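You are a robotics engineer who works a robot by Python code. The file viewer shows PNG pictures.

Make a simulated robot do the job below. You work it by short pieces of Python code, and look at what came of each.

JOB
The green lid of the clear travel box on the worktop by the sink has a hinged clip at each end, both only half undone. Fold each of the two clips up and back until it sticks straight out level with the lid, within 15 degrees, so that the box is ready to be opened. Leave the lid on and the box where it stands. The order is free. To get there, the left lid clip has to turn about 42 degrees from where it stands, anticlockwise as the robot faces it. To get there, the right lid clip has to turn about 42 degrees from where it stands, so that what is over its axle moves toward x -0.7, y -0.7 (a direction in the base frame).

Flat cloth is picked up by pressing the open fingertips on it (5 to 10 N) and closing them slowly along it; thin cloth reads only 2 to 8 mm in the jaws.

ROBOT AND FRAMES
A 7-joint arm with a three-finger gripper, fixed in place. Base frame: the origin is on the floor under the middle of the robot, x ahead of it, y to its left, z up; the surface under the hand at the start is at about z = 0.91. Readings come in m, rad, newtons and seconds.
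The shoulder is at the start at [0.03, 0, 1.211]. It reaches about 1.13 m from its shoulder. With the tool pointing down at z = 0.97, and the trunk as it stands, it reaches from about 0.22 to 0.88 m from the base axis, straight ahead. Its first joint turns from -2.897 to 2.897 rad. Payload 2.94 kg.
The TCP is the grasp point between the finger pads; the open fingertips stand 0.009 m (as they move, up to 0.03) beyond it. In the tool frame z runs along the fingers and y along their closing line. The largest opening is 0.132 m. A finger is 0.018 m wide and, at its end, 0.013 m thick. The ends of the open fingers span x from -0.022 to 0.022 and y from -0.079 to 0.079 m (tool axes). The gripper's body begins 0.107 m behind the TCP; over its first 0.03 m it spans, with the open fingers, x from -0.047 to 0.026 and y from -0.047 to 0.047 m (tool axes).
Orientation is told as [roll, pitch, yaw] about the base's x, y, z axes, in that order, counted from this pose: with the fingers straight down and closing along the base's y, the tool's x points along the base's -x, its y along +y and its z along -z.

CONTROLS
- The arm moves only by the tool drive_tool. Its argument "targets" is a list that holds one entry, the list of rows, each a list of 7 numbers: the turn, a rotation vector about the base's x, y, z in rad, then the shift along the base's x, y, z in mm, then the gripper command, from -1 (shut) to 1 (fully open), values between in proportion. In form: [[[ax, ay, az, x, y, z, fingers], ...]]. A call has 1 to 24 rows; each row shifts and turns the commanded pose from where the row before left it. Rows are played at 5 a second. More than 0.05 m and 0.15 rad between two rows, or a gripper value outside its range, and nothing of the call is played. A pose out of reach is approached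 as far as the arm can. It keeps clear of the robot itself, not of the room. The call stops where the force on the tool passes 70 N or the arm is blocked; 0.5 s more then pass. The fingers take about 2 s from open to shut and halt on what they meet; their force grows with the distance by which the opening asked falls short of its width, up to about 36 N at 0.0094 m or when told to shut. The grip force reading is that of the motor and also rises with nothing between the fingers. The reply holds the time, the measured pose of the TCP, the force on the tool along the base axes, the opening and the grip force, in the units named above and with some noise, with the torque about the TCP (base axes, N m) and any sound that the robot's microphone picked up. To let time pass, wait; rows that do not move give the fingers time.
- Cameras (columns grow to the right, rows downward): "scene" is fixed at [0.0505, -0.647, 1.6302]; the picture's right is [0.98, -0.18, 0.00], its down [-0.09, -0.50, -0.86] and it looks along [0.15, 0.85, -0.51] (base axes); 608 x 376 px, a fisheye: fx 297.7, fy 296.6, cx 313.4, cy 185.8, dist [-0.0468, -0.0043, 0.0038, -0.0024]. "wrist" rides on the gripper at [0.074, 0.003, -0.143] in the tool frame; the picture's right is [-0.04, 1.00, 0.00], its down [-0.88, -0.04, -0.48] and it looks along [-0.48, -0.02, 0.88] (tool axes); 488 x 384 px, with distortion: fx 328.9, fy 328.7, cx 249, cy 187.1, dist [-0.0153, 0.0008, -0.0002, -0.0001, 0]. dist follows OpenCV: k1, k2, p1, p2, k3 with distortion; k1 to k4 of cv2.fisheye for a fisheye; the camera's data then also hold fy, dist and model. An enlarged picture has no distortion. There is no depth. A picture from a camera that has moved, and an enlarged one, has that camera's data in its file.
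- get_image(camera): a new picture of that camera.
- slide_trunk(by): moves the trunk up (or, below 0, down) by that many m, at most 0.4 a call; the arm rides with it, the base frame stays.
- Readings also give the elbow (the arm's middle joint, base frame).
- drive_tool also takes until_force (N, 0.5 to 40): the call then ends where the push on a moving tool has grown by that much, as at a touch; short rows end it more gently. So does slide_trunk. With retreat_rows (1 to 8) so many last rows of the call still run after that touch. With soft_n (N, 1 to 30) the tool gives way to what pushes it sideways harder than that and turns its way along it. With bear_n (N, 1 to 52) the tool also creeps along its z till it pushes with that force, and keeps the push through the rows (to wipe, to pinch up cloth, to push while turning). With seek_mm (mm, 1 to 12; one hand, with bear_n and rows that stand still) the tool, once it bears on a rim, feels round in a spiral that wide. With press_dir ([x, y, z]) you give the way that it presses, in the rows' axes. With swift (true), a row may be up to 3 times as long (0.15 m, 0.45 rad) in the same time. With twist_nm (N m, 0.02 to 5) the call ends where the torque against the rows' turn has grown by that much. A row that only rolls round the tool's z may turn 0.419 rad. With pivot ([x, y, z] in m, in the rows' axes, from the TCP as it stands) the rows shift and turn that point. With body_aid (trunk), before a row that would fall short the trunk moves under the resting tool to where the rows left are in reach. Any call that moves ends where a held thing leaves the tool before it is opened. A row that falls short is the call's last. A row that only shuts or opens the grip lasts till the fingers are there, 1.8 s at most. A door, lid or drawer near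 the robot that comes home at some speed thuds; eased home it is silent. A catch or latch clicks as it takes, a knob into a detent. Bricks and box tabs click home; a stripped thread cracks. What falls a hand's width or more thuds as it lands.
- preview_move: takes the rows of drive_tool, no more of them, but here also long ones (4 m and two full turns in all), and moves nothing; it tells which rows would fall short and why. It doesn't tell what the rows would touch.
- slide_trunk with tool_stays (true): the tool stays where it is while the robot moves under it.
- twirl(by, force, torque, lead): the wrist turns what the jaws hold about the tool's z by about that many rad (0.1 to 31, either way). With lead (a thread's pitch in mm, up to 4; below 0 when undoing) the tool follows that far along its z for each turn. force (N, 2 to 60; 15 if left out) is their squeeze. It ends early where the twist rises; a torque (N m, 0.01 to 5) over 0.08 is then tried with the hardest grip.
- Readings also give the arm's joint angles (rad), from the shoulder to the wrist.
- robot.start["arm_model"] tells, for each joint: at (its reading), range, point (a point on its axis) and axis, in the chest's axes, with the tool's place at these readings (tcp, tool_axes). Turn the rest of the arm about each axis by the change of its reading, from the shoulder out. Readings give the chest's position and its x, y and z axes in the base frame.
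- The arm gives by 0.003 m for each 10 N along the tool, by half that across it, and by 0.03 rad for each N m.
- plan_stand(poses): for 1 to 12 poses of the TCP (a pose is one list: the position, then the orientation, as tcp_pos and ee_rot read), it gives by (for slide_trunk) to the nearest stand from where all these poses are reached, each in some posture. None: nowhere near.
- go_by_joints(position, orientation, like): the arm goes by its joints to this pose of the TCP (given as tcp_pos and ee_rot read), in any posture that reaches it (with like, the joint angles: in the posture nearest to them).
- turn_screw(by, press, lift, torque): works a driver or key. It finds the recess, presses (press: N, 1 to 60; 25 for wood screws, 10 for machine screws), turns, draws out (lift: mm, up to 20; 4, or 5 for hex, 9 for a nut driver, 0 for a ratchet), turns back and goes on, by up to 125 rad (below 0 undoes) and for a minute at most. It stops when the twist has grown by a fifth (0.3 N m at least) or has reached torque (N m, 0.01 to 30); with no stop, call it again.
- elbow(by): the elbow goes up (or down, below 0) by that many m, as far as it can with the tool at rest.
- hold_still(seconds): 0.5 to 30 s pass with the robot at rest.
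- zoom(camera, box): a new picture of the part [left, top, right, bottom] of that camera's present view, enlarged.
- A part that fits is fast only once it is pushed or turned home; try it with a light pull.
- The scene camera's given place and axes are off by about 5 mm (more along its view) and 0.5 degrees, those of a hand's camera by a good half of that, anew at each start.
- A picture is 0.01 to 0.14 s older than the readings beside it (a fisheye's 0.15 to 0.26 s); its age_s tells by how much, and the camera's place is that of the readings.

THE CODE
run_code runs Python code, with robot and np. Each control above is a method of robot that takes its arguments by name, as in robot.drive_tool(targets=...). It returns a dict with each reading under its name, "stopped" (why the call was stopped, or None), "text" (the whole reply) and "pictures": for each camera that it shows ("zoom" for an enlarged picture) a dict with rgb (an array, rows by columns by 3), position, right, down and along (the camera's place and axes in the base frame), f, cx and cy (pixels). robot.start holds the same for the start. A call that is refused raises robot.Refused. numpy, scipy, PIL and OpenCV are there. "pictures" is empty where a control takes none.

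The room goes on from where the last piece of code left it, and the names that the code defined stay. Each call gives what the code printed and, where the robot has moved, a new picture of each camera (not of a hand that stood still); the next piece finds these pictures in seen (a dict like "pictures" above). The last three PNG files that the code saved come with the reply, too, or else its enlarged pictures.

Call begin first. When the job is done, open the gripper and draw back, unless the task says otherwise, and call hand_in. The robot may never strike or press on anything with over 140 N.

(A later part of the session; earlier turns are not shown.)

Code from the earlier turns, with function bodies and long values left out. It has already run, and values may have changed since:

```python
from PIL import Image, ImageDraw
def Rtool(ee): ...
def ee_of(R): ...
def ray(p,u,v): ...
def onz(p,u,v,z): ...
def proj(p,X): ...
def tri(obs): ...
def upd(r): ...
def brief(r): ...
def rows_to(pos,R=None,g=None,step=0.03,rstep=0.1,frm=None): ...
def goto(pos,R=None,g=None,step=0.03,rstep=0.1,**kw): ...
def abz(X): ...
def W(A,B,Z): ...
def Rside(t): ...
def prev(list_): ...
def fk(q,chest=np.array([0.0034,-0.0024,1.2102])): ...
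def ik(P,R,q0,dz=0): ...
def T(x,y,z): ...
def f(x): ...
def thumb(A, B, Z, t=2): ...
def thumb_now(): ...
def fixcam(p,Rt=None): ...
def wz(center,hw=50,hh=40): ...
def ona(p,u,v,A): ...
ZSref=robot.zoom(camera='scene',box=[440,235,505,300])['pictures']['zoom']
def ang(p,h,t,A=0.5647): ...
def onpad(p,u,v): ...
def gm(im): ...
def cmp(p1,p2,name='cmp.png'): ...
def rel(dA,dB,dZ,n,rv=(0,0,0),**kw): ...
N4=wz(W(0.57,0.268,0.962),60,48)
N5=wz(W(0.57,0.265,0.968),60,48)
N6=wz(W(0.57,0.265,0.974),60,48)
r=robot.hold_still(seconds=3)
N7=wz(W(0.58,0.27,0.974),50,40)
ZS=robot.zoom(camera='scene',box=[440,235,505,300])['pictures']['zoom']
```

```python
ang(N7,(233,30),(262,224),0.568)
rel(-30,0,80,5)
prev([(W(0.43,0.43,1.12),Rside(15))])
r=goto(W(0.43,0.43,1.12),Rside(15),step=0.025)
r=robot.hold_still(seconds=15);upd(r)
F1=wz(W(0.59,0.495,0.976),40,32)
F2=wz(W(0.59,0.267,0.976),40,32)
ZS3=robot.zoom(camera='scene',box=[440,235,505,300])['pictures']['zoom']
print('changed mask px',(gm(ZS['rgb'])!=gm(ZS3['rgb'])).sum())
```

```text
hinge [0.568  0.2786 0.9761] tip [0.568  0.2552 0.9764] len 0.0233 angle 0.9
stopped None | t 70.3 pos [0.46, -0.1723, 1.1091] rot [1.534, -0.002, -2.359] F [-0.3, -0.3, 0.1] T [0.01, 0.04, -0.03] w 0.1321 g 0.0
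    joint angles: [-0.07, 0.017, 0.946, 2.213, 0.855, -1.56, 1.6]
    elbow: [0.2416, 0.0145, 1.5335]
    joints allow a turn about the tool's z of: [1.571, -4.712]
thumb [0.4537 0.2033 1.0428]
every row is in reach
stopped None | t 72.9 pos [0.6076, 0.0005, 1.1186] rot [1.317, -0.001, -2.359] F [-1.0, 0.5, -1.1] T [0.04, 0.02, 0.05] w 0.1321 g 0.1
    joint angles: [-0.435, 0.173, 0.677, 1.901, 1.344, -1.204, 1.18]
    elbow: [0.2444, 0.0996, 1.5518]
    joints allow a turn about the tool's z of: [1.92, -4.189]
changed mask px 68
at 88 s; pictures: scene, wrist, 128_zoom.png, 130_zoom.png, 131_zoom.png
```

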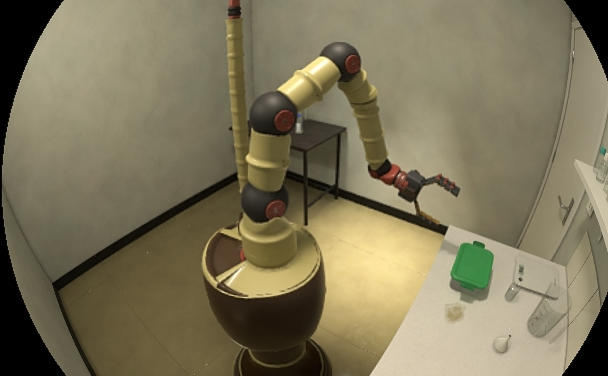

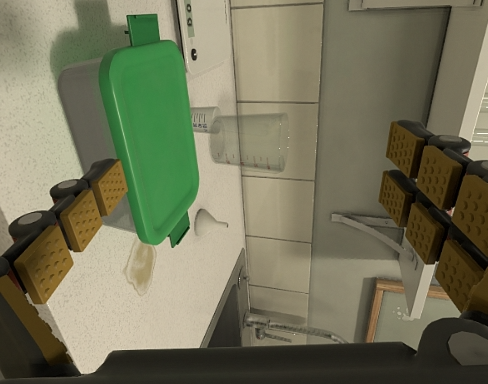

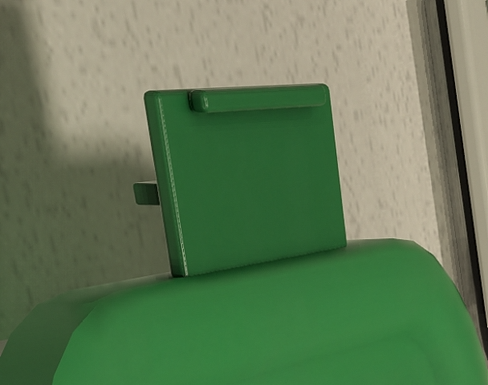

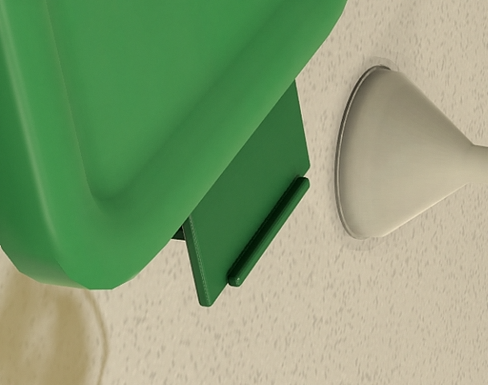

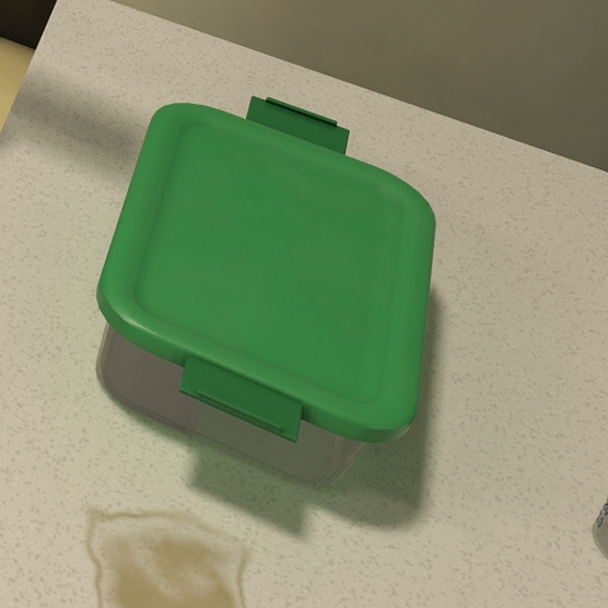

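```python
ang(F1,(187,274),(157,94),0.568)
ang(F2,(191,217),(211,304),0.568)
```

```text
hinge [0.568  0.479  0.9752] tip [0.568  0.5024 0.976 ] len 0.0235 angle 2.0
hinge [0.568  0.2774 0.976 ] tip [0.568  0.2562 0.9767] len 0.0212 angle 1.9
at 88 s; pictures: none, as the robot has not moved
```

Request:
hand_in()

```text
Handed in.
```

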